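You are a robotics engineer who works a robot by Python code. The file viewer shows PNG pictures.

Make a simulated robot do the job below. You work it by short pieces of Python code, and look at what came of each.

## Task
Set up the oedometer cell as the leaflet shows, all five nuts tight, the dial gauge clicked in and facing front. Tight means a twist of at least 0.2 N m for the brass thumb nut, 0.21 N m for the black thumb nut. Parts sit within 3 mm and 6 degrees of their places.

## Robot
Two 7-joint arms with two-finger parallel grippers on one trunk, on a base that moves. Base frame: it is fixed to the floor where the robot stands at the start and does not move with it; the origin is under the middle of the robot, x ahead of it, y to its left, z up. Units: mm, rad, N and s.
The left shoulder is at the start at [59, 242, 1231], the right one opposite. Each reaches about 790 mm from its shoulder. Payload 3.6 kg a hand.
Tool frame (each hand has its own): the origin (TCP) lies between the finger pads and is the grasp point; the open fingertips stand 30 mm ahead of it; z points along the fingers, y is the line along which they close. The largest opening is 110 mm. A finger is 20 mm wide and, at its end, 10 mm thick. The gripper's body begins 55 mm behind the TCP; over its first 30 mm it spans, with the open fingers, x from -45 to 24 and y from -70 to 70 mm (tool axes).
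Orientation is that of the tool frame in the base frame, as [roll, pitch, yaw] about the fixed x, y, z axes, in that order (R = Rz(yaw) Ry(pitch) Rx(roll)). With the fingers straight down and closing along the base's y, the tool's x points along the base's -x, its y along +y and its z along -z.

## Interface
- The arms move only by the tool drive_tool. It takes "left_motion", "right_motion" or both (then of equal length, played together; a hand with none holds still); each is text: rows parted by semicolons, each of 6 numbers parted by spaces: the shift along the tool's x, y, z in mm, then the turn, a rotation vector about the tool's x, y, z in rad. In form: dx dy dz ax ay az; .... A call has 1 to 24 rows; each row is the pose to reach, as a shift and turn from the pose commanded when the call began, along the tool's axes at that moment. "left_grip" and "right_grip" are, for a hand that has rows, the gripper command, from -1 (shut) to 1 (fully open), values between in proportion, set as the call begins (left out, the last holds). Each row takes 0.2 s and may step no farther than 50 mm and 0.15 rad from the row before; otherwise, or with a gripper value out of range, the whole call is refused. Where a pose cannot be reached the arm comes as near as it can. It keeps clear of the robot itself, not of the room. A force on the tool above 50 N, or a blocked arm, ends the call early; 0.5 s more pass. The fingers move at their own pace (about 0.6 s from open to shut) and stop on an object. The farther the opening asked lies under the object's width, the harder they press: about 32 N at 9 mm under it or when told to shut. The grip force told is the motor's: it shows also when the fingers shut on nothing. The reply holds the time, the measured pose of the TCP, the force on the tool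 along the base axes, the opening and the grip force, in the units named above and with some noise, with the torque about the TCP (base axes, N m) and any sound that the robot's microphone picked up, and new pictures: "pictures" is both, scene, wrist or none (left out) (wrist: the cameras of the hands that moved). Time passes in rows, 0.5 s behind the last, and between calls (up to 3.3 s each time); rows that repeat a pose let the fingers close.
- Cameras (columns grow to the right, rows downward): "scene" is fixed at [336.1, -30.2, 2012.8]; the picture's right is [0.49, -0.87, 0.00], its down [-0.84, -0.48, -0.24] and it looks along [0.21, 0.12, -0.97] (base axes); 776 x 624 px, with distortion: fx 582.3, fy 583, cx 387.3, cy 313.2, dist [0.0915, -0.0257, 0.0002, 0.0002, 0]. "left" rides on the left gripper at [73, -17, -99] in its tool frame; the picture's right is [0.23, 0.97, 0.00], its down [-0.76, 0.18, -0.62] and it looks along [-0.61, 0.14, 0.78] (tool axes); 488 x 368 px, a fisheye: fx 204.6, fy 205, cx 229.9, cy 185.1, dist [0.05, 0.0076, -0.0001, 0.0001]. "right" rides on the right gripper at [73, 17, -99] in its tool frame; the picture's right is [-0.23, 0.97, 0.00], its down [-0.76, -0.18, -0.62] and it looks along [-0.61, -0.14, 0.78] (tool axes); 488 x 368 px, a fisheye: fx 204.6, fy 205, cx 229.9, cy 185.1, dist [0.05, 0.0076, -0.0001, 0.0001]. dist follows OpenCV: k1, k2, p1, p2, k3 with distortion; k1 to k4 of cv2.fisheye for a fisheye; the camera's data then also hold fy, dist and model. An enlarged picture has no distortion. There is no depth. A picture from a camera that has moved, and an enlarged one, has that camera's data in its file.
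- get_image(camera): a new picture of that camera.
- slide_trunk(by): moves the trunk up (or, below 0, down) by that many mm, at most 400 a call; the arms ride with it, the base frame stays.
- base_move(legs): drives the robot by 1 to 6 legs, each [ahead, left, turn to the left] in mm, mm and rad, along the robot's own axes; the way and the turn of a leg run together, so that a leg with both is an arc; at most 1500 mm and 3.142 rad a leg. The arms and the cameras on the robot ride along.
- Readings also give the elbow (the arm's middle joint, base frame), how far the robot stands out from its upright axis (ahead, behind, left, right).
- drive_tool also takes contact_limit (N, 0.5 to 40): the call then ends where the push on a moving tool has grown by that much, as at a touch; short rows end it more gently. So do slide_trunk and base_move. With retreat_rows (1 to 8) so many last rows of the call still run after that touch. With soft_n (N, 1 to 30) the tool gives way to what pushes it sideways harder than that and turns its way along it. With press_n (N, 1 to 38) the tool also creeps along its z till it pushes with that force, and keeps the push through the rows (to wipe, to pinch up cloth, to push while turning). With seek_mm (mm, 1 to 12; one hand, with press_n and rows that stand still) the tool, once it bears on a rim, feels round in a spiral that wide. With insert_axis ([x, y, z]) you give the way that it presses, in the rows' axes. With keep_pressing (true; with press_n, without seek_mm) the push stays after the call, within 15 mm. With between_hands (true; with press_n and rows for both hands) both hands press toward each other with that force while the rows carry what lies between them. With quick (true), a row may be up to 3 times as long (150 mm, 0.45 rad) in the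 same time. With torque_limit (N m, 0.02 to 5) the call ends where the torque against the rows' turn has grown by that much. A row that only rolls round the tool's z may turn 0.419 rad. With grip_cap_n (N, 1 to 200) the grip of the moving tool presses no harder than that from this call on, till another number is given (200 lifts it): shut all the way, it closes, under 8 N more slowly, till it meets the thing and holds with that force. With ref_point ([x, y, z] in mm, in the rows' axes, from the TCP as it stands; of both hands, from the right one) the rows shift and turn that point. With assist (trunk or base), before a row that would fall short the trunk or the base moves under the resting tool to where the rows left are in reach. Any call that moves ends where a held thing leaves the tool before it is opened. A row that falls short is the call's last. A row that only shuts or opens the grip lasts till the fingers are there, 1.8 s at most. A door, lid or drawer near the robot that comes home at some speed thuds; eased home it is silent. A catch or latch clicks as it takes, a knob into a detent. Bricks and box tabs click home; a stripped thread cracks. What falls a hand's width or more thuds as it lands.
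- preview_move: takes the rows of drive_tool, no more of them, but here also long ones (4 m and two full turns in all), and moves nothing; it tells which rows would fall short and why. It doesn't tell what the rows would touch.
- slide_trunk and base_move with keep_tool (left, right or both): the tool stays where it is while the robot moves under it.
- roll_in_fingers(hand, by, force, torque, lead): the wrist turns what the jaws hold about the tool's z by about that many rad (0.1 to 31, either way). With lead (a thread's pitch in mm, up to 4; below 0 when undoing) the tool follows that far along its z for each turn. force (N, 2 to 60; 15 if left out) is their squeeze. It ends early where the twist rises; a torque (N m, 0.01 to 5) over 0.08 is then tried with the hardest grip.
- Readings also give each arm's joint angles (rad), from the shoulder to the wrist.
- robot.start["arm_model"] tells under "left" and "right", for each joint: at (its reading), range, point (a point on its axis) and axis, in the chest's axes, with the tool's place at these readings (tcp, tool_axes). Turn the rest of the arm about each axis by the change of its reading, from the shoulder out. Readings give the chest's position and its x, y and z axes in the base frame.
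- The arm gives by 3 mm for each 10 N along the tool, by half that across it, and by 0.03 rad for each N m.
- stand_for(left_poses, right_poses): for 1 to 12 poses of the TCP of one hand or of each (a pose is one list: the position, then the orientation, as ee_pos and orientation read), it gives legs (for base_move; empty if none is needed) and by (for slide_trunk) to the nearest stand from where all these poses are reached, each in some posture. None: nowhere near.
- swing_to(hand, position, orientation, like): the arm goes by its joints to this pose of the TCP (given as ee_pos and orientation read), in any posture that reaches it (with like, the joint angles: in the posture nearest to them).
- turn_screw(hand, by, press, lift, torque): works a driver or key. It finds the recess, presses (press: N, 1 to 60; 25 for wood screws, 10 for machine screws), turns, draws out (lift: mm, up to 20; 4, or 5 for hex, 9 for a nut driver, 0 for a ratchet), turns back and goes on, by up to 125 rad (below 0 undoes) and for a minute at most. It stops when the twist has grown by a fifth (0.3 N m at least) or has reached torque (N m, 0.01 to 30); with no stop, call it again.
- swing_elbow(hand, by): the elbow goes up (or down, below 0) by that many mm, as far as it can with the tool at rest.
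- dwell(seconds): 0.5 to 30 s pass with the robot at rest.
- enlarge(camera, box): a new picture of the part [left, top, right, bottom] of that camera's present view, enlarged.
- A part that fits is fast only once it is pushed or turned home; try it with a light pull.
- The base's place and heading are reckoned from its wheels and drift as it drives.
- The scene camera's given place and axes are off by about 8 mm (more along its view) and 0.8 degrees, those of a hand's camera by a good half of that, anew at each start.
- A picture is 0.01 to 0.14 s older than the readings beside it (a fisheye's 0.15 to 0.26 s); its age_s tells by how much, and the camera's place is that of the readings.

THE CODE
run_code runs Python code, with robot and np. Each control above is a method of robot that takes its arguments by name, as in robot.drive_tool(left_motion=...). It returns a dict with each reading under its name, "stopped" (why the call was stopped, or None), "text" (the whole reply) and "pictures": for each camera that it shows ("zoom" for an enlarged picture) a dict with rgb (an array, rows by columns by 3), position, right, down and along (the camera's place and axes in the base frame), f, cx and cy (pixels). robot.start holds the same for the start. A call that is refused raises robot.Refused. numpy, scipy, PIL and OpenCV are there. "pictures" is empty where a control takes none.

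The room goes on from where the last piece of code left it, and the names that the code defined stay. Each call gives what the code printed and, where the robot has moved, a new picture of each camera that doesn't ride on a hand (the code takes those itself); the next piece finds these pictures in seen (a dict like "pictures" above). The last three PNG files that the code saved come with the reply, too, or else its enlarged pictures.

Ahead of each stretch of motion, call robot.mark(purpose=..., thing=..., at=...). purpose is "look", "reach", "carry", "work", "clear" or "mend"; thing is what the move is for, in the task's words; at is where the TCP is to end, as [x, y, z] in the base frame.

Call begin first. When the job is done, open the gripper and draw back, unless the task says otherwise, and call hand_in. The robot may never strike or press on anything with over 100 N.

Request:
begin()

```text
The code runs in /workdir/runs/start0.
t: 0.0
left_ee_pos: [336.5, 337.4, 1163.5]
left_orientation: [3.141, 0.0, -3.139]
left_force: [0.1, -0.4, 0.5]
left_wrist_torque: [0.0, -0.01, -0.02]
left_grip_width: 110.1
left_finger_force: 0.1
left_joint angles: [1.674, 1.33, -1.101, 2.229, 2.857, -2.508, 1.944]
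left_elbow: [157.3, 538.0, 1244.3]
right_ee_pos: [455.1, -70.3, 1209.0]
right_orientation: [3.141, -0.001, -3.141]
right_force: [0.1, 0.5, 0.5]
right_wrist_torque: [0.0, 0.04, 0.01]
right_grip_width: 109.9
right_finger_force: 0.1
right_joint angles: [2.204, 0.368, -1.731, 1.587, -1.723, 1.957, -2.595]
right_elbow: [321.9, -325.6, 1380.0]
trunk travel left (down, up): [-346.0, 417.0]
robot x, y, heading: [-0.2, 0.7, 0.003]
stands out: [512.0, 270.0, 609.0, 393.0]
chest position: [37.6, 0.4, 1231.5]
chest axes: [[0.994, 0.0, -0.1097], [0.0, 1.0, -0.0001], [0.1097, 0.0001, 0.994]]
at 0 s; pictures: scene
```

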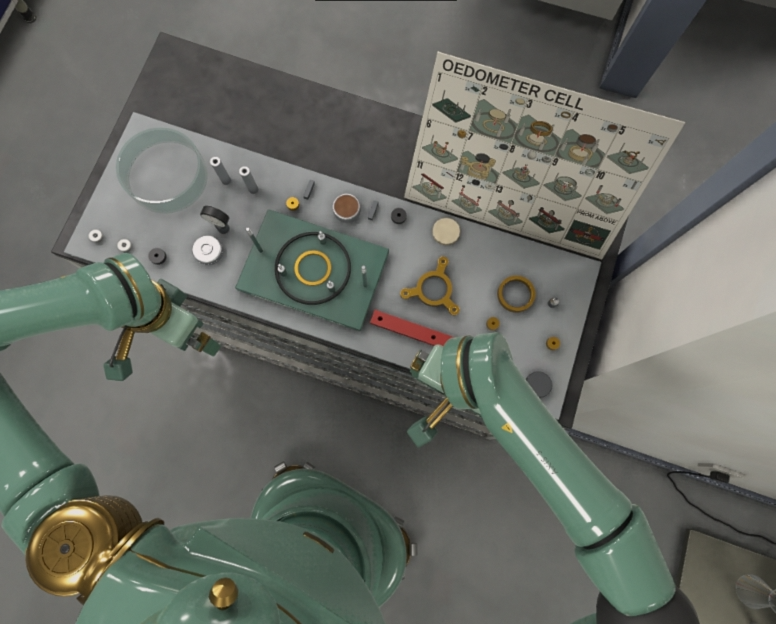

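```python
from PIL import Image
import cv2, json
def save(p,name):
    Image.fromarray(p['rgb']).save(name)
print(robot.start.keys())
print(robot.start['text'])
print(robot.start['arm_model'])
r=robot.enlarge(camera='scene',box=[400,40,700,270])
print(r['text'])
z=r['pictures']['zoom']; print({k:v for k,v in z.items() if k!='rgb'}, z['rgb'].shape)
save(z,'leaf.png')
```

```text
dict_keys(['stopped', 'text', 't', 'left_ee_pos', 'left_orientation', 'left_force', 'left_wrist_torque', 'left_grip_width', 'left_finger_force', 'left_joint angles', 'left_elbow', 'right_ee_pos', 'right_orientation', 'right_force', 'right_wrist_torque', 'right_grip_width', 'right_finger_force', 'right_joint angles', 'right_elbow', 'trunk travel left (down, up)', 'robot x, y, heading', 'stands out', 'chest position', 'chest axes', 'pictures', 'arm_model'])
t: 0.0
left_ee_pos: [336.5, 337.4, 1163.5]
left_orientation: [3.141, 0.0, -3.139]
left_force: [0.1, -0.4, 0.5]
left_wrist_torque: [0.0, -0.01, -0.02]
left_grip_width: 110.1
left_finger_force: 0.1
left_joint angles: [1.674, 1.33, -1.101, 2.229, 2.857, -2.508, 1.944]
left_elbow: [157.3, 538.0, 1244.3]
right_ee_pos: [455.1, -70.3, 1209.0]
right_orientation: [3.141, -0.001, -3.141]
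right_force: [0.1, 0.5, 0.5]
right_wrist_torque: [0.0, 0.04, 0.01]
right_grip_width: 109.9
right_finger_force: 0.1
right_joint angles: [2.204, 0.368, -1.731, 1.587, -1.723, 1.957, -2.595]
right_elbow: [321.9, -325.6, 1380.0]
trunk travel left (down, up): [-346.0, 417.0]
robot x, y, heading: [-0.2, 0.7, 0.003]
stands out: [512.0, 270.0, 609.0, 393.0]
chest position: [37.6, 0.4, 1231.5]
chest axes: [[0.994, 0.0, -0.1097], [0.0, 1.0, -0.0001], [0.1097, 0.0001, 0.994]]
{'left': {'at': [1.67447, 1.33081, -1.10148, 2.22879, 2.8571, -2.50839, 1.94412], 'range': [[-1.15192, 2.96706], [-0.40143, 2.56563], [-2.56563, 2.56563], [0.03491, 2.51327], [-2.86234, 2.86234], [-2.86234, 2.86234], [-3.00197, 3.00197]], 'point': [[19.4, 173.5, 0.2], [19.4, 241.5, 0.2], [41.5, 332.5, 2.6], [116.9, 538.4, 23.7], [183.0, 486.8, 71.9], [280.9, 337.6, 152.6], [287.0, 337.6, 97.9]], 'axis': [[0.0, -1.0, -0.0001], [-0.1039, -0.0001, 0.9946], [-0.2365, -0.9713, -0.0248], [0.5296, -0.1074, -0.8415], [-0.5, 0.7618, -0.4119], [-0.8568, 0.315, 0.4083], [-0.1101, 0.0001, 0.9939]], 'slides': [False, False, False, False, False, False, False], 'tcp': [301.8, 337.6, -36.3], 'tool_axes': [[-0.9939, -0.0011, -0.1101], [-0.0011, 1.0, -0.0002], [0.1101, -0.0001, -0.9939]]}, 'right': {'at': [2.204, 0.36879, -1.73189, 1.58598, -1.72316, 1.95669, -2.59583], 'range': [[-1.15192, 2.96706], [-0.40143, 2.56563], [-2.56563, 2.56563], [0.03491, 2.51327], [-2.86234, 2.86234], [-2.86234, 2.86234], [-3.00197, 3.00197]], 'point': [[19.4, -173.9, 0.2], [19.4, -241.9, 0.2], [89.8, -275.6, 51.9], [265.1, -327.5, 174.9], [321.3, -252.3, 197.8], [393.8, -70.9, 212.1], [399.8, -70.9, 157.4]], 'axis': [[0.0, -1.0, -0.0001], [0.5922, 0.0001, -0.8058], [0.7516, -0.3606, 0.5523], [-0.5379, 0.1495, 0.8296], [0.3703, 0.926, 0.0732], [-0.3923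, 0.7402, -0.5461], [0.1093, 0.0003, -0.994]], 'slides': [False, False, False, False, False, False, False], 'tcp': [414.6, -70.9, 23.2], 'tool_axes': [[-0.994, -0.0002, -0.1093], [-0.0003, 1.0, 0.0003], [0.1093, 0.0003, -0.994]]}}
2.65 times; it has an f, cx and cy of its own
{'position': array([ 336.1,  -30.2, 2012.8]), 'right': array([ 0.494 , -0.8695,  0.    ]), 'down': array([-0.8431, -0.479 , -0.2443]), 'along': array([ 0.2124,  0.1207, -0.9697]), 'f': 1542.4, 'cx': -33.1, 'cy': 725.1, 'age_s': 0.066} (628, 776, 3)
at 0 s; pictures: leaf.png
```

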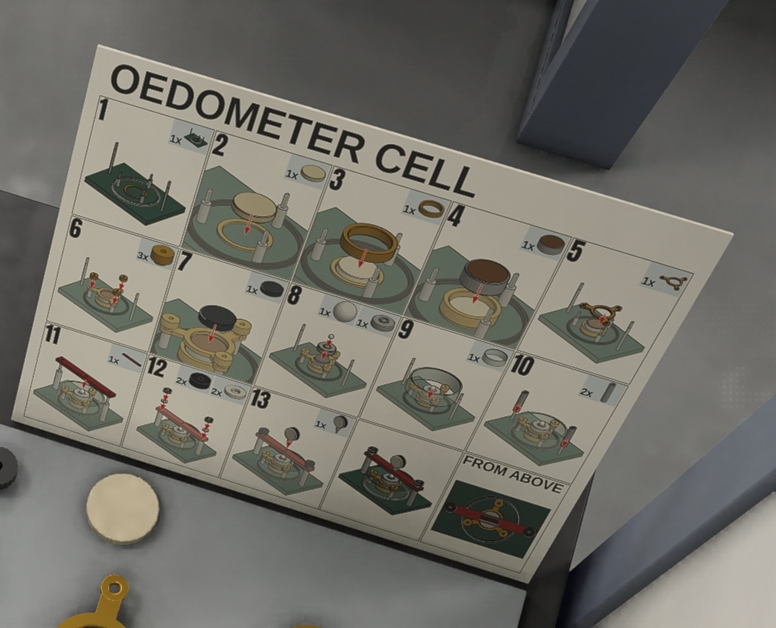

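```python
def zoom(box,name,cam='scene'):
    r=robot.enlarge(camera=cam,box=box)
    z=r['pictures']['zoom']; save(z,name); return z
z1=zoom([420,70,540,170],'l1.png')
z2=zoom([510,90,670,210],'l2.png')
z3=zoom([405,125,525,225],'l3.png')
```

```text
at 0 s; pictures: l1.png, l2.png, l3.png
```

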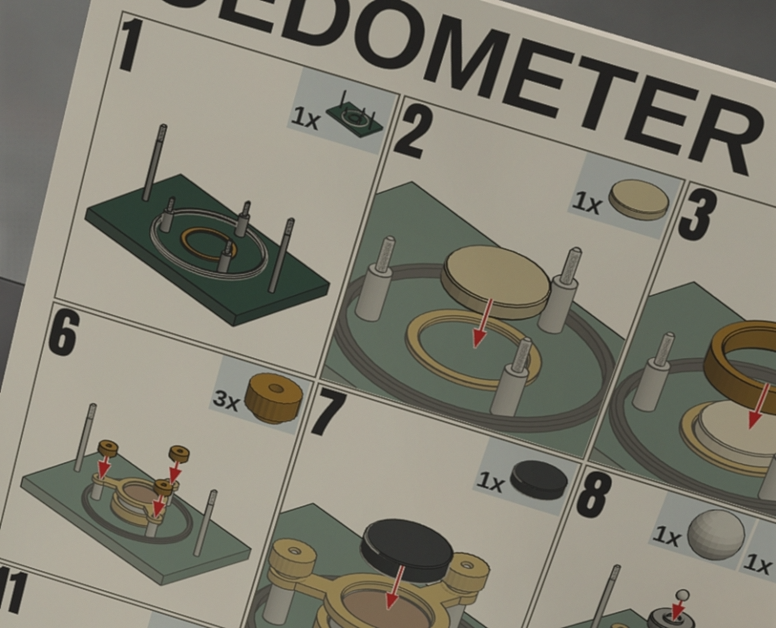

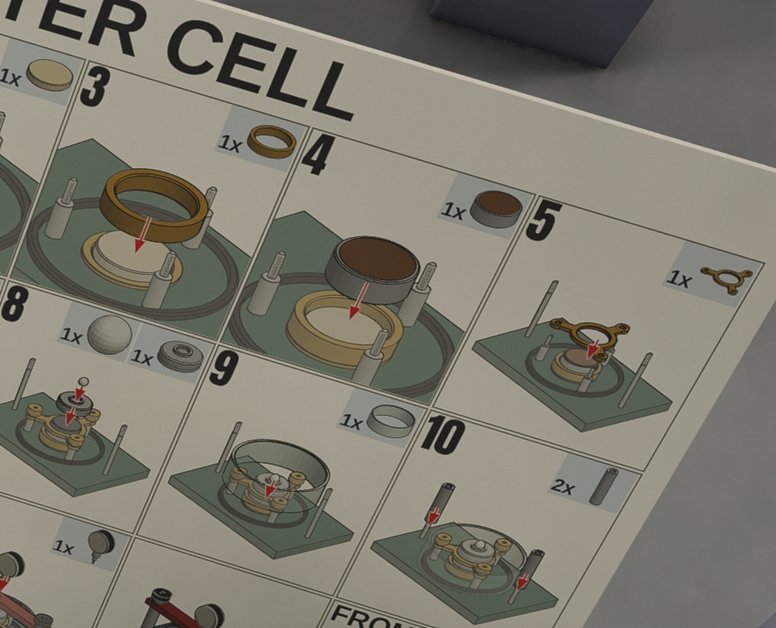

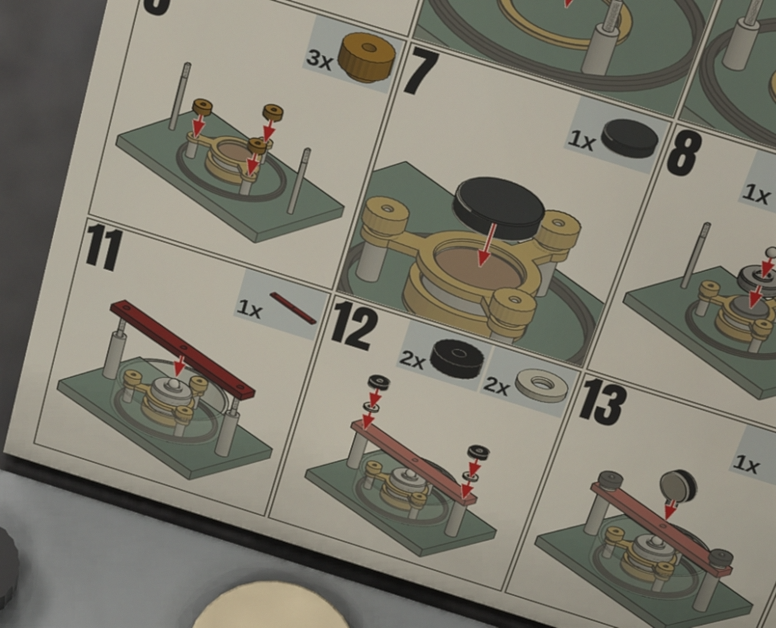

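```python
z4=zoom([485,165,625,265],'l4.png')
z5=zoom([70,110,270,290],'t1.png')
z6=zoom([225,165,425,345],'t2.png')
```

```text
at 0 s; pictures: l4.png, t1.png, t2.png
```

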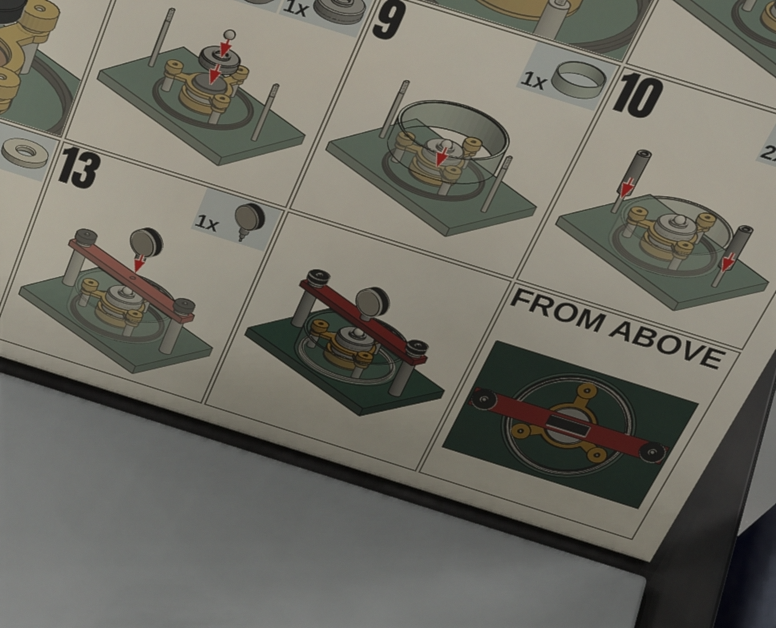

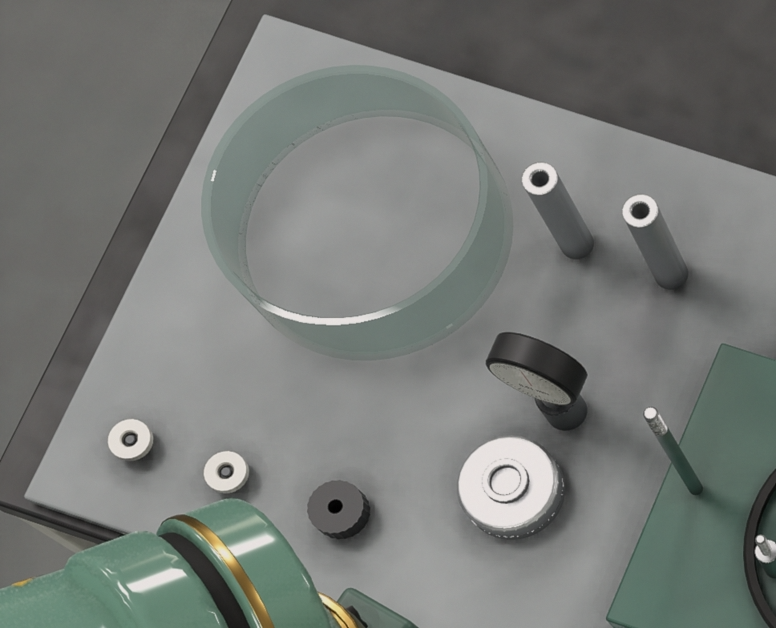

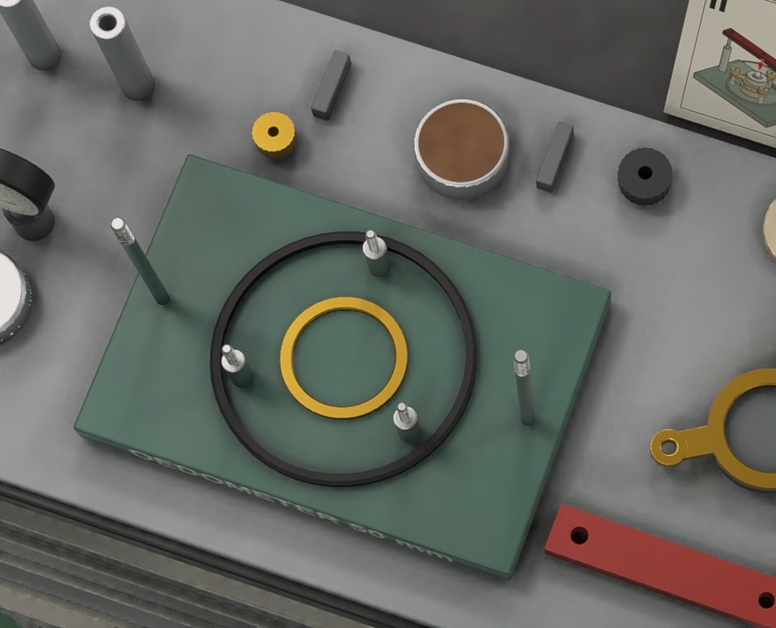

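```python
z7=zoom([370,205,600,415],'t3.png')
z8=zoom([495,135,595,215],'l5.png')
z9=zoom([525,190,625,265],'l6.png')
```

```text
at 0 s; pictures: t3.png, l5.png, l6.png
```

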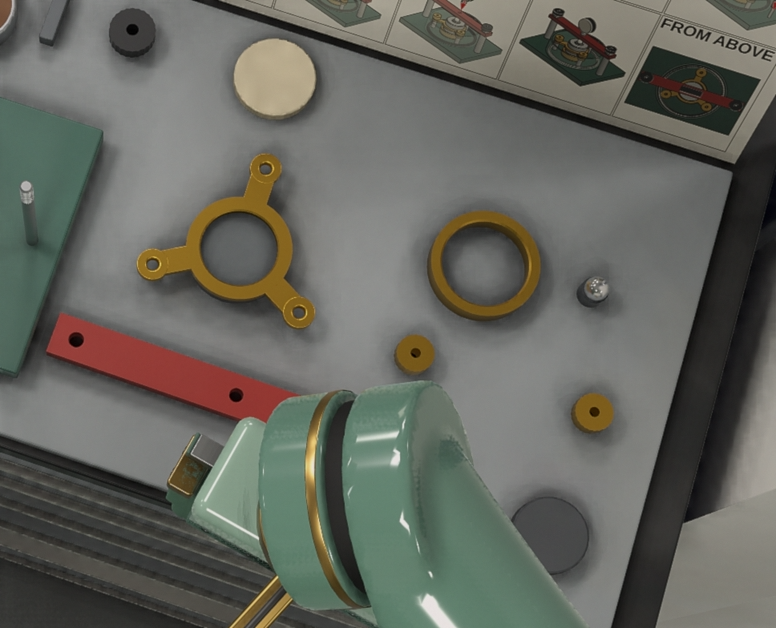

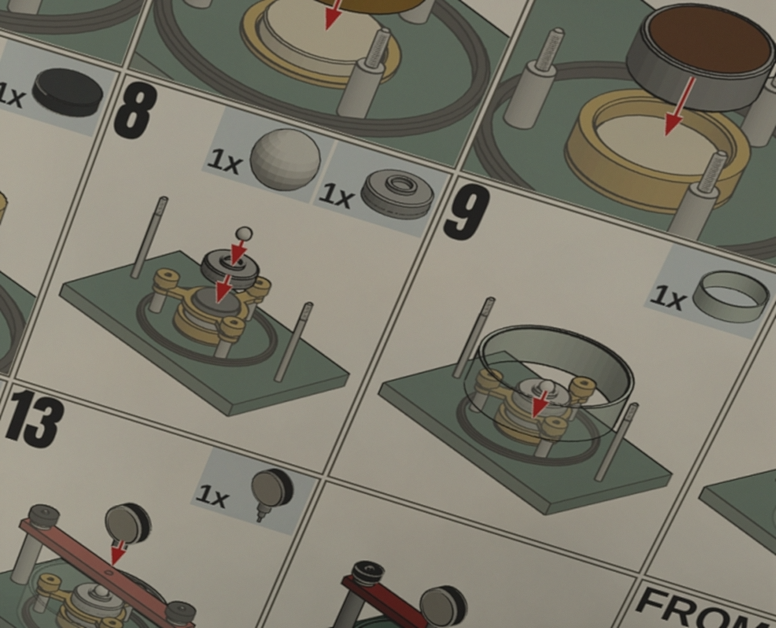

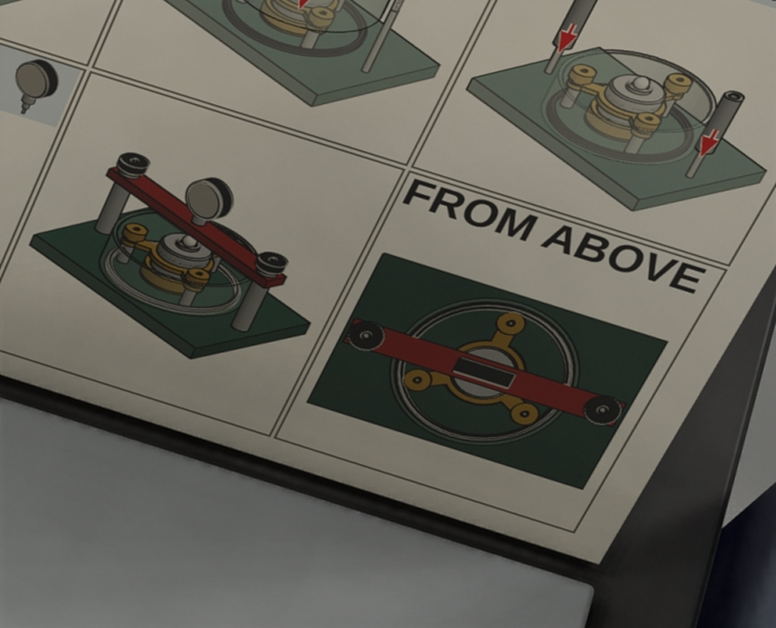

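```python
L0=robot.get_image(camera='left')['pictures']['left']; R0=robot.get_image(camera='right')['pictures']['right']
S0=robot.get_image(camera='scene')['pictures']['scene']
for p in (L0,R0,S0): print({k:v for k,v in p.items() if k!='rgb'})
def up(p,name,s=2):
    im=Image.fromarray(p['rgb']); im.resize((im.width*s,im.height*s),Image.LANCZOS).save(name)
up(L0,'L0.png');up(R0,'R0.png')
```

```text
{'position': array([ 261.4,  321.1, 1261.6]), 'right': array([-0.2291,  0.9734, -0.0015]), 'down': array([0.7607, 0.18  , 0.6238]), 'along': array([ 0.6074,  0.1417, -0.7817]), 'f': 204.6, 'cx': 229.9, 'cy': 185.1, 'fy': 205.0, 'dist': array([ 0.05  ,  0.0076, -0.0001,  0.0001]), 'model': 'fisheye', 'age_s': 0.237}
{'position': array([ 381. ,  -53. , 1309.8]), 'right': array([ 0.2265,  0.974 , -0.0017]), 'down': array([ 0.7622, -0.1761,  0.6229]), 'along': array([ 0.6065, -0.1423, -0.7823]), 'f': 204.6, 'cx': 229.9, 'cy': 185.1, 'fy': 205.0, 'dist': array([ 0.05  ,  0.0076, -0.0001,  0.0001]), 'model': 'fisheye', 'age_s': 0.171}
{'position': array([ 336.1,  -30.2, 2012.8]), 'right': array([ 0.494 , -0.8695,  0.    ]), 'down': array([-0.8431, -0.479 , -0.2443]), 'along': array([ 0.2124,  0.1207, -0.9697]), 'f': 582.3, 'cx': 387.3, 'cy': 313.2, 'fy': 583.0, 'dist': array([ 0.0915, -0.0257,  0.0002,  0.0002,  0.    ]), 'model': 'radial', 'age_s': 0.066}
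at 0 s; pictures: L0.png, R0.png
```

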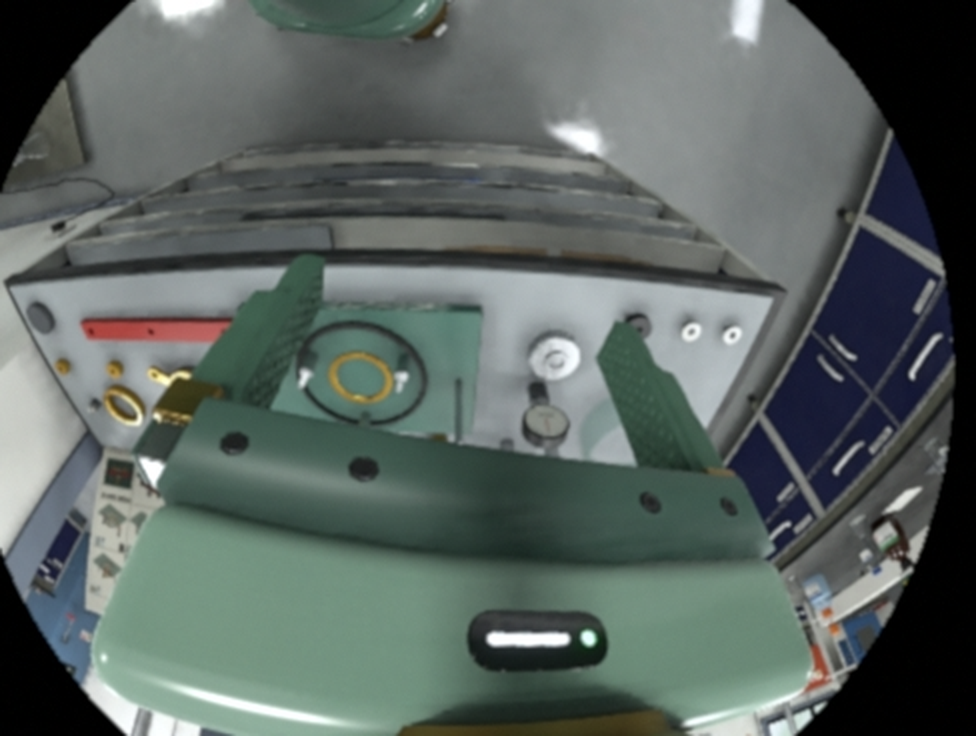

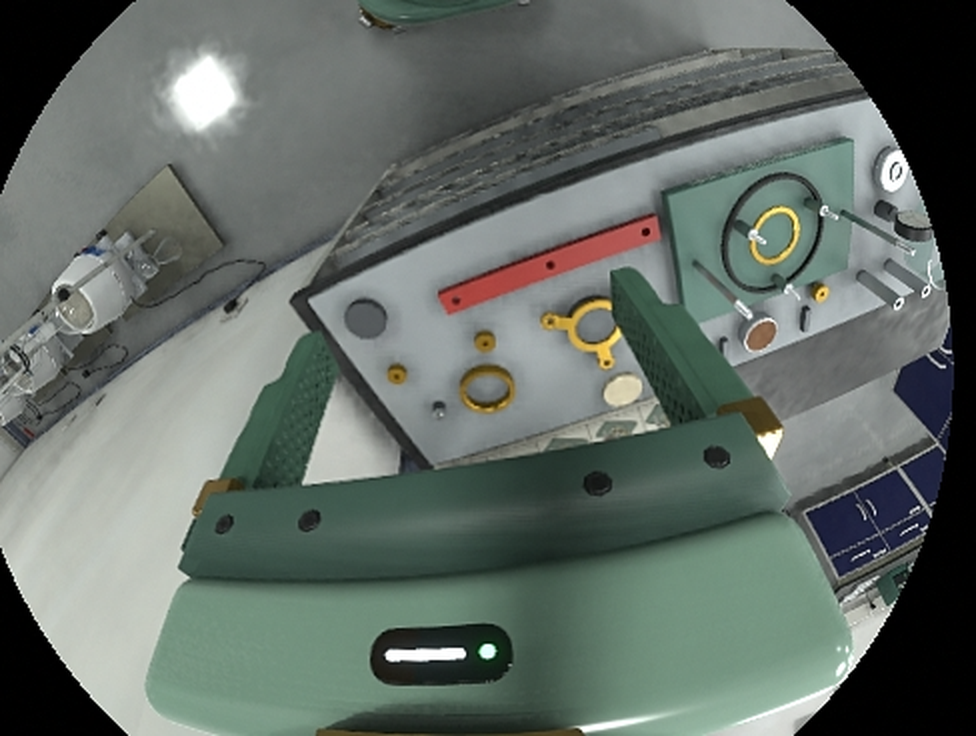

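```python
from scipy.spatial.transform import Rotation as Rot
from scipy.optimize import least_squares
from PIL import ImageDraw
np.set_printoptions(precision=2,suppress=True,linewidth=150)
def camR(p):
    M=np.array([p['right'],p['down'],p['along']],float)
    U,_,Vt=np.linalg.svd(M); return U@Vt
def ray(p,u,v):
    K=np.array([[p['f'],0,p['cx']],[0,p.get('fy',p['f']),p['cy']],[0,0,1.]])
    pt=np.array([[[u,v]]],float)
    m=p.get('model')
    if m=='fisheye': x,y=cv2.fisheye.undistortPoints(pt,K,np.array(p['dist'],float))[0,0]
    elif m: x,y=cv2.undistortPoints(pt,K,np.array(p['dist'],float))[0,0]
    else: x,y=(u-p['cx'])/p['f'],(v-p['cy'])/p.get('fy',p['f'])
    d=camR(p).T@np.array([x,y,1.]); return np.array(p['position'],float),d/np.linalg.norm(d)
def proj(p,X):
    X=np.atleast_2d(np.array(X,float))
    c=(X-p['position'])@camR(p).T
    m=p.get('model'); fy=p.get('fy',p['f'])
    if m=='fisheye':
        r=np.hypot(c[:,0],c[:,1]); th=np.arctan2(r,c[:,2]); k=p['dist']
        td=th*(1+k[0]*th**2+k[1]*th**4+k[2]*th**6+k[3]*th**8)
        x=c[:,0]/np.maximum(r,1e-9)*td; y=c[:,1]/np.maximum(r,1e-9)*td
    else:
        x=c[:,0]/c[:,2]; y=c[:,1]/c[:,2]
        if m:
            k1,k2,p1,p2,k3=p['dist']; r2=x*x+y*y; g=1+k1*r2+k2*r2**2+k3*r2**3
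            x,y=x*g+2*p1*x*y+p2*(r2+2*x*x), y*g+p1*(r2+2*y*y)+2*p2*x*y
    return np.stack([p['f']*x+p['cx'],fy*y+p['cy']],1)
def onz(p,u,v,z):
    o,d=ray(p,u,v); return o+d*(z-o[2])/d[2]
def tri(*obs):
    A=np.zeros((3,3));b=np.zeros(3);rs=[ray(*o) for o in obs]
    for o,d in rs:
        P=np.eye(3)-np.outer(d,d);A+=P;b+=P@o
    X=np.linalg.solve(A,b)
    return X,[round(float(np.linalg.norm(np.cross(X-o,d))),2) for o,d in rs]
zr1=zoom([320,60,470,190],'zr1.png','right')
zr2=zoom([160,100,330,230],'zr2.png','right')
zl1=zoom([140,140,290,240],'zl1.png','left')
for p in (zr1,zr2,zl1): print({k:v for k,v in p.items() if k!='rgb'},p['rgb'].shape)
```

```text
{'position': array([ 381. ,  -53. , 1309.8]), 'right': array([ 0.23,  0.97, -0.  ]), 'down': array([ 0.76, -0.18,  0.62]), 'along': array([ 0.61, -0.14, -0.78]), 'f': 223.4, 'cx': 8.7, 'cy': 479.0, 'age_s': 0.171} (488, 488, 3)
{'position': array([ 381. ,  -53. , 1309.8]), 'right': array([ 0.23,  0.97, -0.  ]), 'down': array([ 0.76, -0.18,  0.62]), 'along': array([ 0.61, -0.14, -0.78]), 'f': 526.9, 'cx': 196.0, 'cy': 304.8, 'age_s': 0.171} (488, 488, 3)
{'position': array([ 261.4,  321.1, 1261.6]), 'right': array([-0.23,  0.97, -0.  ]), 'down': array([0.76, 0.18, 0.62]), 'along': array([ 0.61,  0.14, -0.78]), 'f': 623.7, 'cx': 296.0, 'cy': 227.3, 'age_s': 0.237} (488, 488, 3)
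at 0 s; pictures: zr1.png, zr2.png, zl1.png
```

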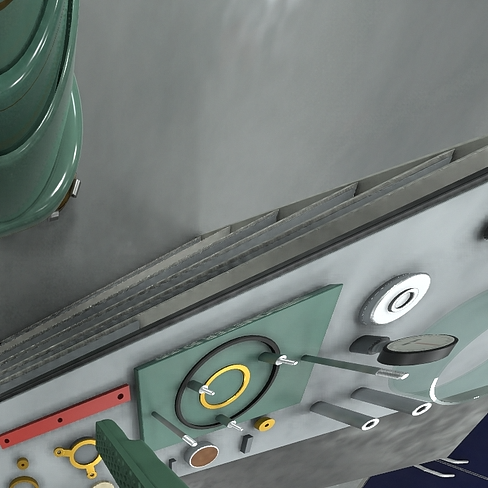

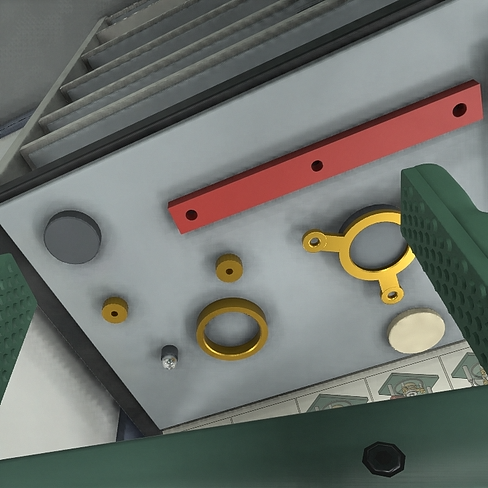

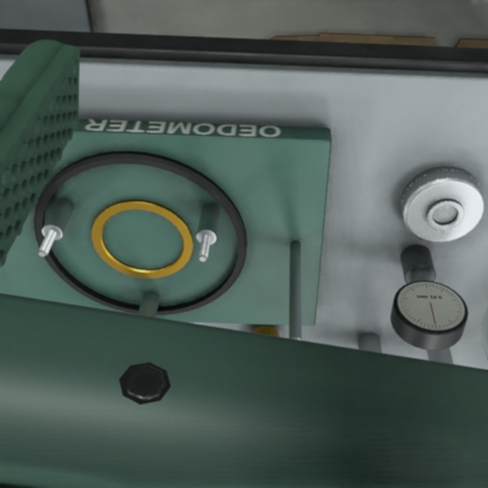

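```python
print('FL',tri((z6,74,429),(zl1,331,141)))
print('BL',tri((z6,189,155),(zl1,316,324)))
print('Lpost base',tri((z6,162,299),(zl1,295,244)))
print('bar h1',tri((z7,76,340),(zr2,459,109)))
print('bar h2',tri((z7,236,395),(zr2,317,166)))
print('nutA',tri((z7,415,353),(zr2,229,271)))
print('nutB',tri((z7,594,412),(zr2,114,313)))
print('sp1',tri((z7,299,312),(zr2,315,241)))
print('sp2',tri((z7,265,168),(zr2,393,295)))
print('cap',tri((z5,505,480),(zl1,445,213)))
print('ring centre',tri((z6,344,357),(zl1,142,239)),tri((z6,344,357),(zr1,226,386)),tri((zl1,142,239),(zr1,226,386)))
a=zoom([270,225,370,305],'a.png'); b=zoom([180,190,260,275],'b.png'); c=zoom([75,215,185,280],'c.png')
```

```text
FL (array([476.76, 398.88, 882.75]), [3.18, 3.18])
BL (array([652.44, 431.72, 889.3 ]), [1.43, 1.43])
Lpost base (array([567.02, 394.2 , 891.68]), [3.13, 3.13])
bar h1 (array([565.75, 118.53, 882.58]), [1.33, 1.33])
bar h2 (array([587.18,   6.07, 882.1 ]), [1.48, 1.48])
nutA (array([663.67, -84.43, 903.62]), [3.17, 3.17])
nutB (array([ 680.72, -201.18,  915.22]), [3.84, 3.84])
sp1 (array([653.74,  -3.82, 895.23]), [1.41, 1.41])
sp2 (array([728.73,  63.37, 901.34]), [0.7, 0.7])
cap (array([521.06, 501.85, 875.85]), [1.31, 1.31])
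ring centre (array([585.4 , 280.26, 898.81]), [5.36, 5.36]) (array([582.29, 284.7 , 906.75]), [4.75, 4.75]) (array([571.78, 278.61, 913.34]), [2.72, 2.72])
at 0 s; pictures: a.png, b.png, c.png
```

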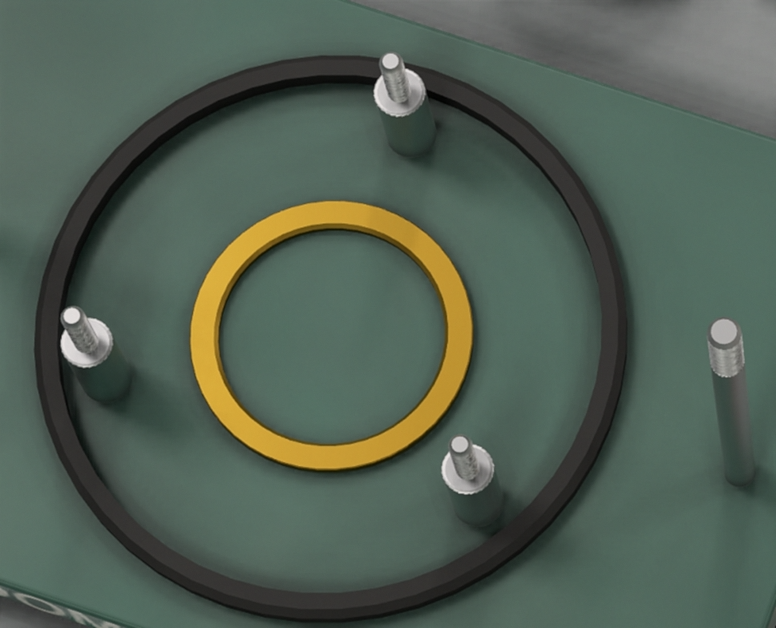

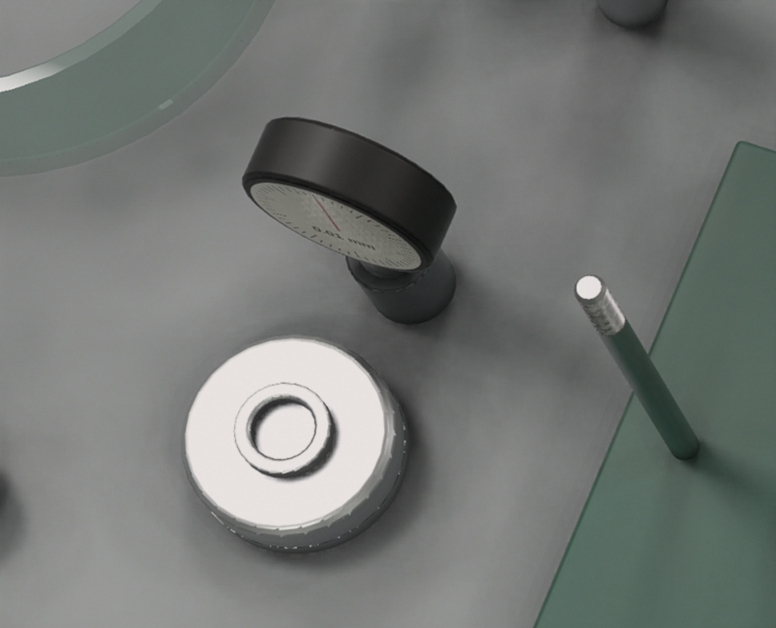

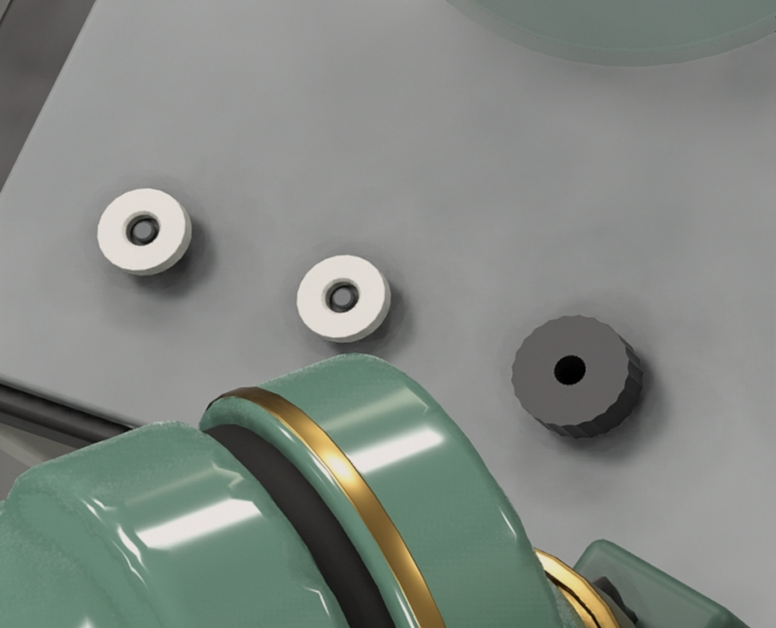

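```python
r=robot.get_image(camera='left'); print(r.keys()); print(r['text'])
zt=880
pts={'mat FL':(65,250,zt),'mat BL':(135,112,zt),'mat BR':(603,258,zt),'tab FL':(52,253,zt),'tab FR':(570,430,zt),'tab BL':(162,32,zt),
'wheelL':(295,464,60),'wheelR':(414,550,60),'basefront':(372,500,200),'stone':(446,231,zt+10),'bring':(517,293,zt+15),'soil':(346,206,zt+20),
'spider':(433,287,zt+20),'nutA':(492,324,zt+15),'nutB':(553,343,zt+15),'nutC':(292,203,zt+15),'bstone':(539,385,zt+10),'ball':(554,301,zt+25),
'cap':(206,249,zt+15),'gauge':(221,229,zt),'jar':(166,177,zt),'sp1':(224,179,zt),'sp2':(252,188,zt),'w1':(95,235,zt+15),'w2':(124,245,zt+15),'bn1':(156,255,zt+15),'bn2':(399,215,zt+15),'cell':(313,268,zt+20),'bar1':(380,318,zt+10),'bar2':(433,337,zt+10),
'leafTL':(437,52,zt+200),'leafBL':(405,198,zt),'leafBR':(603,259,zt)}
P0={k:onz(S0,*v) for k,v in pts.items()}
e=P0['tab FL']-P0['tab FR']; th=np.arctan2(-e[0],e[1]); print('heading',th)
f=np.array([np.cos(th),np.sin(th),0]); l=np.array([-np.sin(th),np.cos(th),0])
for k,v in P0.items(): print(k,v,'rel cell (fwd,left)',np.array([(v-P0['cell'])@f,(v-P0['cell'])@l]))
```

```text
dict_keys(['stopped', 'text', 'taken', 'pictures'])
taken
heading 0.18395495541487805
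mat FL [377.95 739.   880.  ] rel cell (fwd,left) [-122.73  485.6 ]
mat BL [703.17 799.54 880.  ] rel cell (fwd,left) [208.08 485.63]
mat BR [ 900.74 -212.7   880.  ] rel cell (fwd,left) [ 217.16 -545.67]
tab FL [360.29 756.76 880.  ] rel cell (fwd,left) [-136.84  506.3 ]
tab FR [ 557.15 -301.29  880.  ] rel cell (fwd,left) [-136.84 -569.91]
tab BL [894.85 860.02 880.  ] rel cell (fwd,left) [407.59 510.03]
wheelL [181.78 224.25  60.  ] rel cell (fwd,left) [-409.75   15.42]
wheelR [ 147.94 -232.11   60.  ] rel cell (fwd,left) [-526.49 -427.05]
basefront [218.14 -45.32 200.  ] rel cell (fwd,left) [-423.31 -256.25]
stone [793.01  90.61 890.  ] rel cell (fwd,left) [ 166.73 -227.77]
bring [744.27 -94.79 895.  ] rel cell (fwd,left) [  84.9  -401.13]
soil [735.54 294.58 900.  ] rel cell (fwd,left) [147.53 -16.73]
spider [671.56  55.71 900.  ] rel cell (fwd,left) [  40.94 -239.86]
nutA [663.56 -80.7  895.  ] rel cell (fwd,left) [   8.12 -372.51]
nutB [ 687.98 -199.98  895.  ] rel cell (fwd,left) [  10.32 -494.25]
nutC [687.64 396.1  895.  ] rel cell (fwd,left) [119.01  91.84]
bstone [ 602.42 -212.93  890.  ] rel cell (fwd,left) [ -76.17 -491.33]
ball [ 761.38 -163.91  905.  ] rel cell (fwd,left) [  89.07 -472.21]
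cap [516.29 492.75 895.  ] rel cell (fwd,left) [-31.76 218.2 ]
gauge [570.33 497.53 880.  ] rel cell (fwd,left) [ 22.24 213.02]
jar [610.77 659.17 880.  ] rel cell (fwd,left) [ 91.56 364.53]
sp1 [667.42 553.4  880.  ] rel cell (fwd,left) [127.91 250.19]
sp2 [679.44 491.99 880.  ] rel cell (fwd,left) [128.49 187.61]
w1 [431.97 698.02 895.  ] rel cell (fwd,left) [-77.12 435.43]
w2 [442.8 637.  895. ] rel cell (fwd,left) [-77.63 373.46]
bn1 [456.58 570.85 895.  ] rel cell (fwd,left) [-76.19 305.91]
bn2 [774.2  190.98 895.  ] rel cell (fwd,left) [ 166.59 -125.65]
cell [587.43 284.04 900.  ] rel cell (fwd,left) [0. 0.]
bar1 [566.36 117.3  890.  ] rel cell (fwd,left) [ -51.22 -160.08]
bar2 [584.53   7.58 890.  ] rel cell (fwd,left) [ -53.43 -271.26]
leafTL [1012.61  249.8  1080.  ] rel cell (fwd,left) [ 411.73 -111.44]
leafBL [819.65 201.73 880.  ] rel cell (fwd,left) [ 213.24 -123.4 ]
leafBR [ 898.79 -213.6   880.  ] rel cell (fwd,left) [ 215.08 -546.19]
at 0 s; pictures: none, as the robot has not moved
```

```python
def pose(k,z=915,dy=0): 
    return [float(P0[k][0]),float(P0[k][1]),z,np.pi,0,float(-np.pi+th+dy)]
Rk=['stone','bring','spider','nutA','nutB','bstone','ball','bar2','bn2','cell']
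Lk=['nutC','cap','jar','sp1','sp2','w1','w2','bn1','gauge','cell']
r=robot.stand_for(left_poses=[pose(k) for k in Lk],right_poses=[pose(k) for k in Rk])
print(r['text'])
r=robot.stand_for(left_poses=[pose(k) for k in Lk]+[pose('cell',1120),pose('soil')],right_poses=[pose(k) for k in Rk]+[pose('cell',1100),pose('soil')])
print(r['text'])
```

```text
legs: [[150.0, 150.0, 0.0], [0.0, 0.0, 0.262]]
by: -300.0
legs: None
by: None
at 0 s; pictures: scene
```

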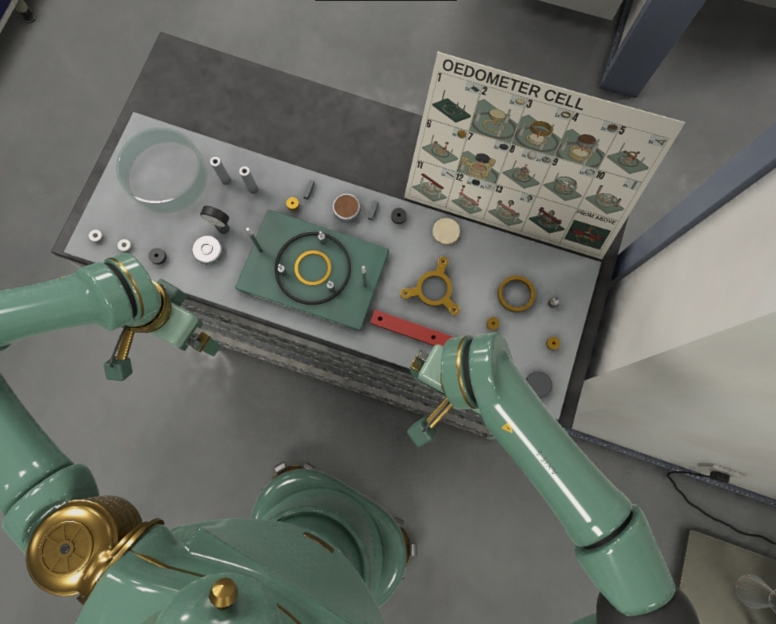

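```python
AM=robot.start['arm_model']
def fk(h,q,cp,cA):
    m=AM[h]; R=np.eye(3); t=np.zeros(3); pts=[]
    for i in range(7):
        p=np.array(m['point'][i]); a=np.array(m['axis'][i]); a=a/np.linalg.norm(a)
        pts.append(R@p+t)
        Ri=Rot.from_rotvec(a*(q[i]-m['at'][i])).as_matrix()
        t=t+R@(p-Ri@p); R=R@Ri
    C=np.array(cA).T
    T=C@(R@np.array(m['tcp'])+t)+cp; Ra=C@R@np.array(m['tool_axes']).T
    return T,Ra,[C@p+cp for p in pts]
st=robot.start
for h in('left','right'):
    T,Ra,pp=fk(h,st[h+'_joint angles'],np.array(st['chest position']),st['chest axes']); print(T,st[h+'_ee_pos']); print(np.array(pp))
def Rdown(yaw): # tool down; yaw=0: closing along base y, camera toward robot
    return Rot.from_euler('xyz',[np.pi,0,np.pi+yaw]).as_matrix()
def ik(h,T,Rm,q0,cp,cA,w=0.02):
    rg=np.array(AM[h]['range'])
    def res(q):
        t,R,_=fk(h,q,cp,cA)
        return np.r_[(t-T),Rot.from_matrix(R@Rm.T).as_rotvec()*200,w*(q-q0)*10]
    s=least_squares(res,np.clip(q0,rg[:,0]+.06,rg[:,1]-.06),bounds=(rg[:,0]+.05,rg[:,1]-.05))
    return s.x,np.linalg.norm(s.fun[:6])
def chest(x,y,hd,z,pitch,off=37.6):
    Rz=Rot.from_euler('z',hd).as_matrix(); C=Rz@Rot.from_euler('y',pitch).as_matrix()
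    return np.array([x,y,0])+Rz@np.array([off,0,z]),C.T
for zc in (1231,1130):
    cp,cA=chest(150,165,th,zc,0.11)
    print('chest z',zc)
    for h,ks in(('right',Rk+['soil']),('left',Lk+['soil'])):
        for k in ks:
            q,e=ik(h,np.array([*P0[k][:2],915]),Rdown(th),np.array(st[h+'_joint angles']),cp,cA)
            print(h,k,round(e,1),q,fk(h,q,cp,cA)[2][3])
```

```text
[ 333.64  337.69 1162.25] [336.5, 337.4, 1163.5]
[[  56.91  173.9  1229.55]
 [  56.91  241.9  1229.55]
 [  79.21  332.88 1229.49]
 [ 156.64  538.72 1242.14]
 [ 227.58  487.06 1282.81]
 [ 333.59  337.76 1352.31]
 [ 333.65  337.74 1297.27]]
[ 451.75  -70.03 1209.13] [455.1, -70.3, 1209.0]
[[  56.91 -173.5  1229.59]
 [  56.91 -241.5  1229.59]
 [ 132.58 -275.13 1273.28]
 [ 320.34 -326.84 1376.36]
 [ 378.56 -251.52 1392.95]
 [ 451.83  -69.97 1399.18]
 [ 451.79  -69.99 1344.15]]
chest z 1231
right stone 8.8 [ 1.69  0.27 -2.15  0.88 -1.57  1.32 -2.95] [ 563.27  -63.37 1215.04]
right bring 8.6 [ 1.89  0.75 -2.38  1.37 -1.57  1.12 -2.95] [ 523.71 -212.25 1259.91]
right spider 0.0 [ 1.66  0.65 -1.95  1.63 -2.01  1.4  -2.55] [ 540.91 -178.48 1213.95]
right nutA 0.0 [ 1.73  1.   -2.04  1.74 -2.    1.35 -2.78] [ 482.93 -272.26 1225.29]
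right nutB 17.3 [ 2.04  1.07 -2.52  1.61 -1.76  1.09 -2.95] [ 459.25 -292.99 1265.74]
right bstone 7.2 [ 2.14  1.37 -2.52  1.9  -2.03  1.26 -2.95] [ 386.26 -344.38 1243.01]
right ball 30.3 [ 1.95  0.82 -2.5   1.36 -1.57  1.01 -2.95] [ 509.96 -233.71 1266.42]
right bar2 0.0 [ 1.69  0.9  -2.01  2.04 -2.17  1.4  -2.36] [ 503.83 -246.19 1218.43]
right bn2 5.7 [ 1.62 -0.   -2.11  0.64 -1.57  1.41 -2.95] [ 550.91   19.37 1195.88]
right cell 0.0 [ 1.6   0.04 -1.87  1.39 -2.04  1.5  -2.21] [ 552.89   10.79 1193.95]
right soil 10.2 [ 1.54 -0.31 -2.12  0.33 -1.57  1.49 -2.95] [ 509.06  105.63 1174.59]
left nutC 0.0 [ 1.33  0.31 -1.34  1.11  1.8  -1.84  1.35] [ 433.59  532.74 1129.38]
left cap 0.0 [ 1.04  0.92 -1.17  1.96  1.8  -1.93  1.58] [ 290.4   673.64 1112.28]
left jar 0.0 [ 1.22  0.86 -1.19  1.21  1.85 -1.79  0.86] [ 323.35  665.74 1138.86]
left sp1 0.0 [ 1.29  0.6  -1.27  1.12  1.82 -1.81  1.05] [ 385.21  610.95 1134.03]
left sp2 0.0 [ 1.31  0.49 -1.29  1.13  1.81 -1.83  1.18] [ 405.92  583.13 1131.11]
left w1 0.0 [ 1.16  1.46 -1.41  1.83  1.85 -1.47  0.81] [ 160.72  725.08 1202.44]
left w2 0.0 [ 1.11  1.39 -1.35  1.97  1.79 -1.54  1.06] [ 179.58  723.16 1189.25]
left bn1 0.0 [ 1.05  1.25 -1.27  2.07  1.77 -1.68  1.32] [ 212.25  714.95 1162.86]
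left gauge 0.0 [ 1.1   0.8  -1.17  1.72  1.81 -1.94  1.47] [ 325.49  651.91 1109.71]
left cell 0.0 [ 1.19  0.28 -1.33  1.59  1.79 -2.05  1.92] [ 421.65  520.99 1091.34]
left soil 0.0 [ 1.46 -0.17 -1.6   0.43  1.96 -1.65  1.11] [ 466.79  385.48 1162.59]
chest z 1130
right stone 11.7 [ 1.9   0.32 -2.14  1.03 -1.57  1.46 -2.95] [ 558.97  -82.06 1177.93]
right bring 17.3 [ 2.17  0.78 -2.45  1.51 -1.57  1.27 -2.95] [ 501.69 -225.89 1218.84]
right spider 0.0 [ 1.88  0.69 -1.91  1.71 -1.92  1.59 -2.64] [ 533.33 -190.55 1168.48]
right nutA 0.0 [ 1.97  1.05 -2.02  1.82 -1.96  1.61 -2.9 ] [ 467.66 -284.82 1166.23]
right nutB 32.9 [ 2.33  1.14 -2.52  1.75 -1.87  1.37 -2.95] [ 428.85 -310.55 1196.79]
right bstone 33.2 [ 2.45  1.42 -2.52  2.03 -2.13  1.63 -2.95] [ 367.81 -351.59 1155.61]
right ball 40.0 [ 2.21  0.88 -2.52  1.49 -1.64  1.22 -2.95] [ 484.05 -252.12 1214.87]
right bar2 0.0 [ 1.93  0.95 -1.95  2.13 -2.02  1.61 -2.47] [ 490.99 -258.99 1167.95]
right bn2 5.6 [ 1.83  0.06 -2.09  0.8  -1.57  1.56 -2.95] [ 555.54    0.21 1160.6 ]
right cell 0.0 [ 1.8   0.07 -1.79  1.47 -1.92  1.64 -2.26] [ 555.49    1.43 1158.65]
right soil 5.5 [ 1.77 -0.24 -2.07  0.5  -1.57  1.66 -2.95] [ 523.89   89.83 1139.38]
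left nutC 0.0 [ 1.44  0.33 -1.22  1.21  2.01 -2.16  1.56] [ 440.57  541.93 1066.35]
left cap 0.0 [ 1.21  0.94 -1.07  2.04  2.18 -2.24  1.81] [ 303.53  680.89 1048.96]
left jar 0.0 [ 1.32  0.89 -1.05  1.3   2.04 -2.15  1.08] [ 324.29  673.5  1066.02]
left sp1 0.0 [ 1.4   0.63 -1.13  1.22  2.01 -2.16  1.27] [ 388.49  619.91 1065.4 ]
left sp2 0.0 [ 1.41  0.52 -1.16  1.23  2.01 -2.17  1.39] [ 410.85  592.07 1064.48]
left w1 0.0 [ 1.37  1.53 -1.33  1.91  2.11 -1.83  0.96] [ 144.36  725.68 1122.71]
left w2 0.0 [ 1.31  1.45 -1.25  2.06  2.11 -1.88  1.2 ] [ 167.42  725.83 1113.65]
left bn1 0.0 [ 1.23  1.3  -1.14  2.16  2.13 -1.99  1.49] [ 209.12  720.48 1091.78]
left gauge 0.0 [ 1.25  0.81 -1.07  1.81  2.15 -2.28  1.71] [ 337.47  658.37 1044.11]
left cell 0.0 [ 1.38  0.29 -1.27  1.67  2.12 -2.27  2.13] [ 441.71  527.07 1045.67]
left soil 0.0 [ 1.59 -0.07 -1.42  0.66  2.02 -1.94  1.36] [ 474.14  418.96 1103.72]
at 0 s; pictures: none, as the robot has not moved
```

```python
SZ={}
def sz(name,cx,cy,w=120):
    h=int(w*0.8)
    SZ[name]=zoom([cx-w//2,cy-h//2,cx+w//2,cy+h//2],name+'.png'); return SZ[name]
SZ['cell']=a; SZ['gauge']=b; SZ['wash']=c
sz('spider',432,280);sz('bring',525,315);sz('soil',345,205,130)
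```

```text
at 0 s; pictures: spider.png, bring.png, soil.png
```

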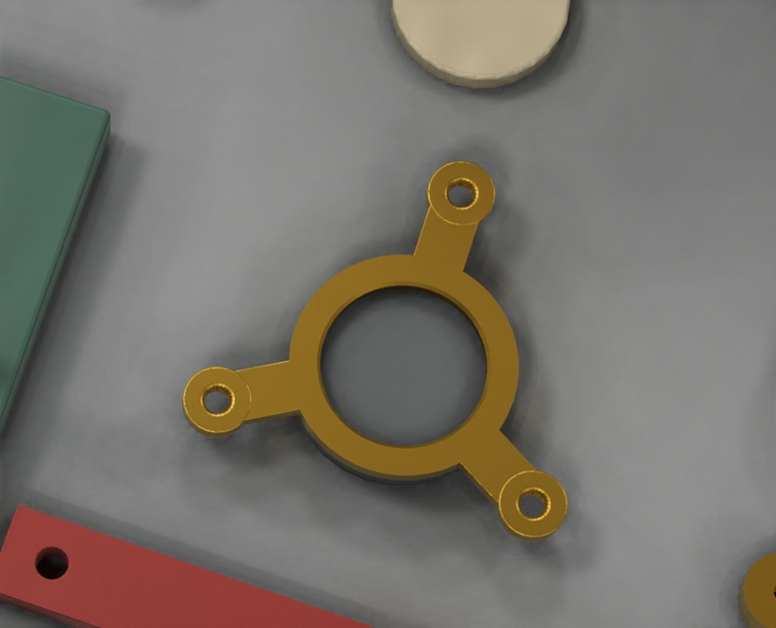

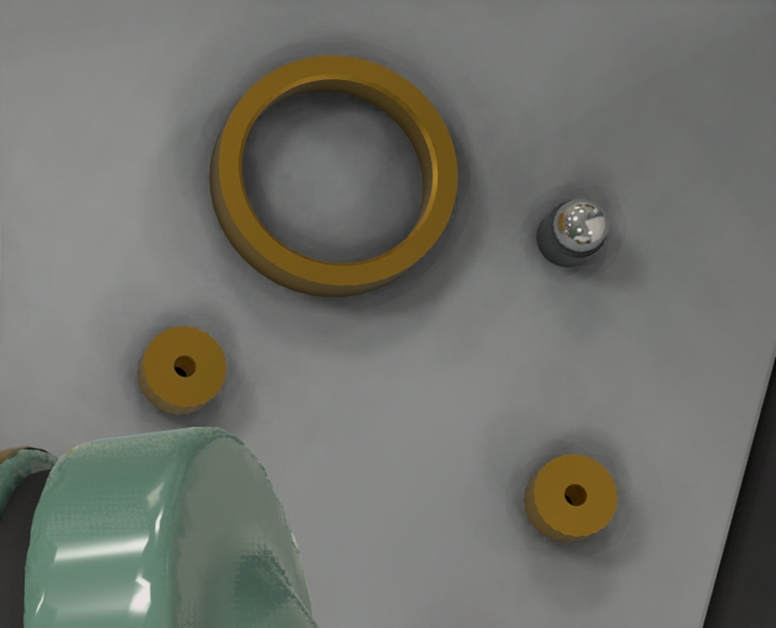

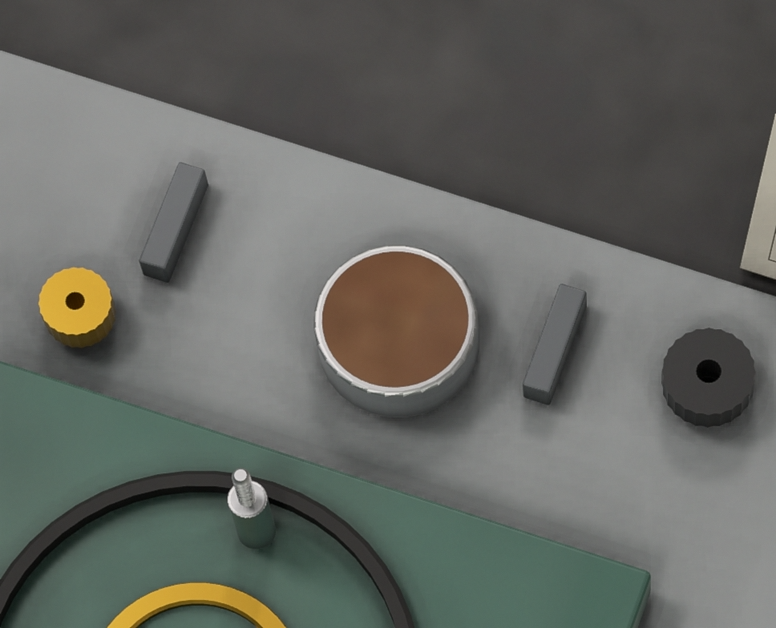

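```python
sz('jar',163,168,124);sz('spac',250,190);sz('stone',425,222)
```

```text
at 0 s; pictures: jar.png, spac.png, stone.png
```

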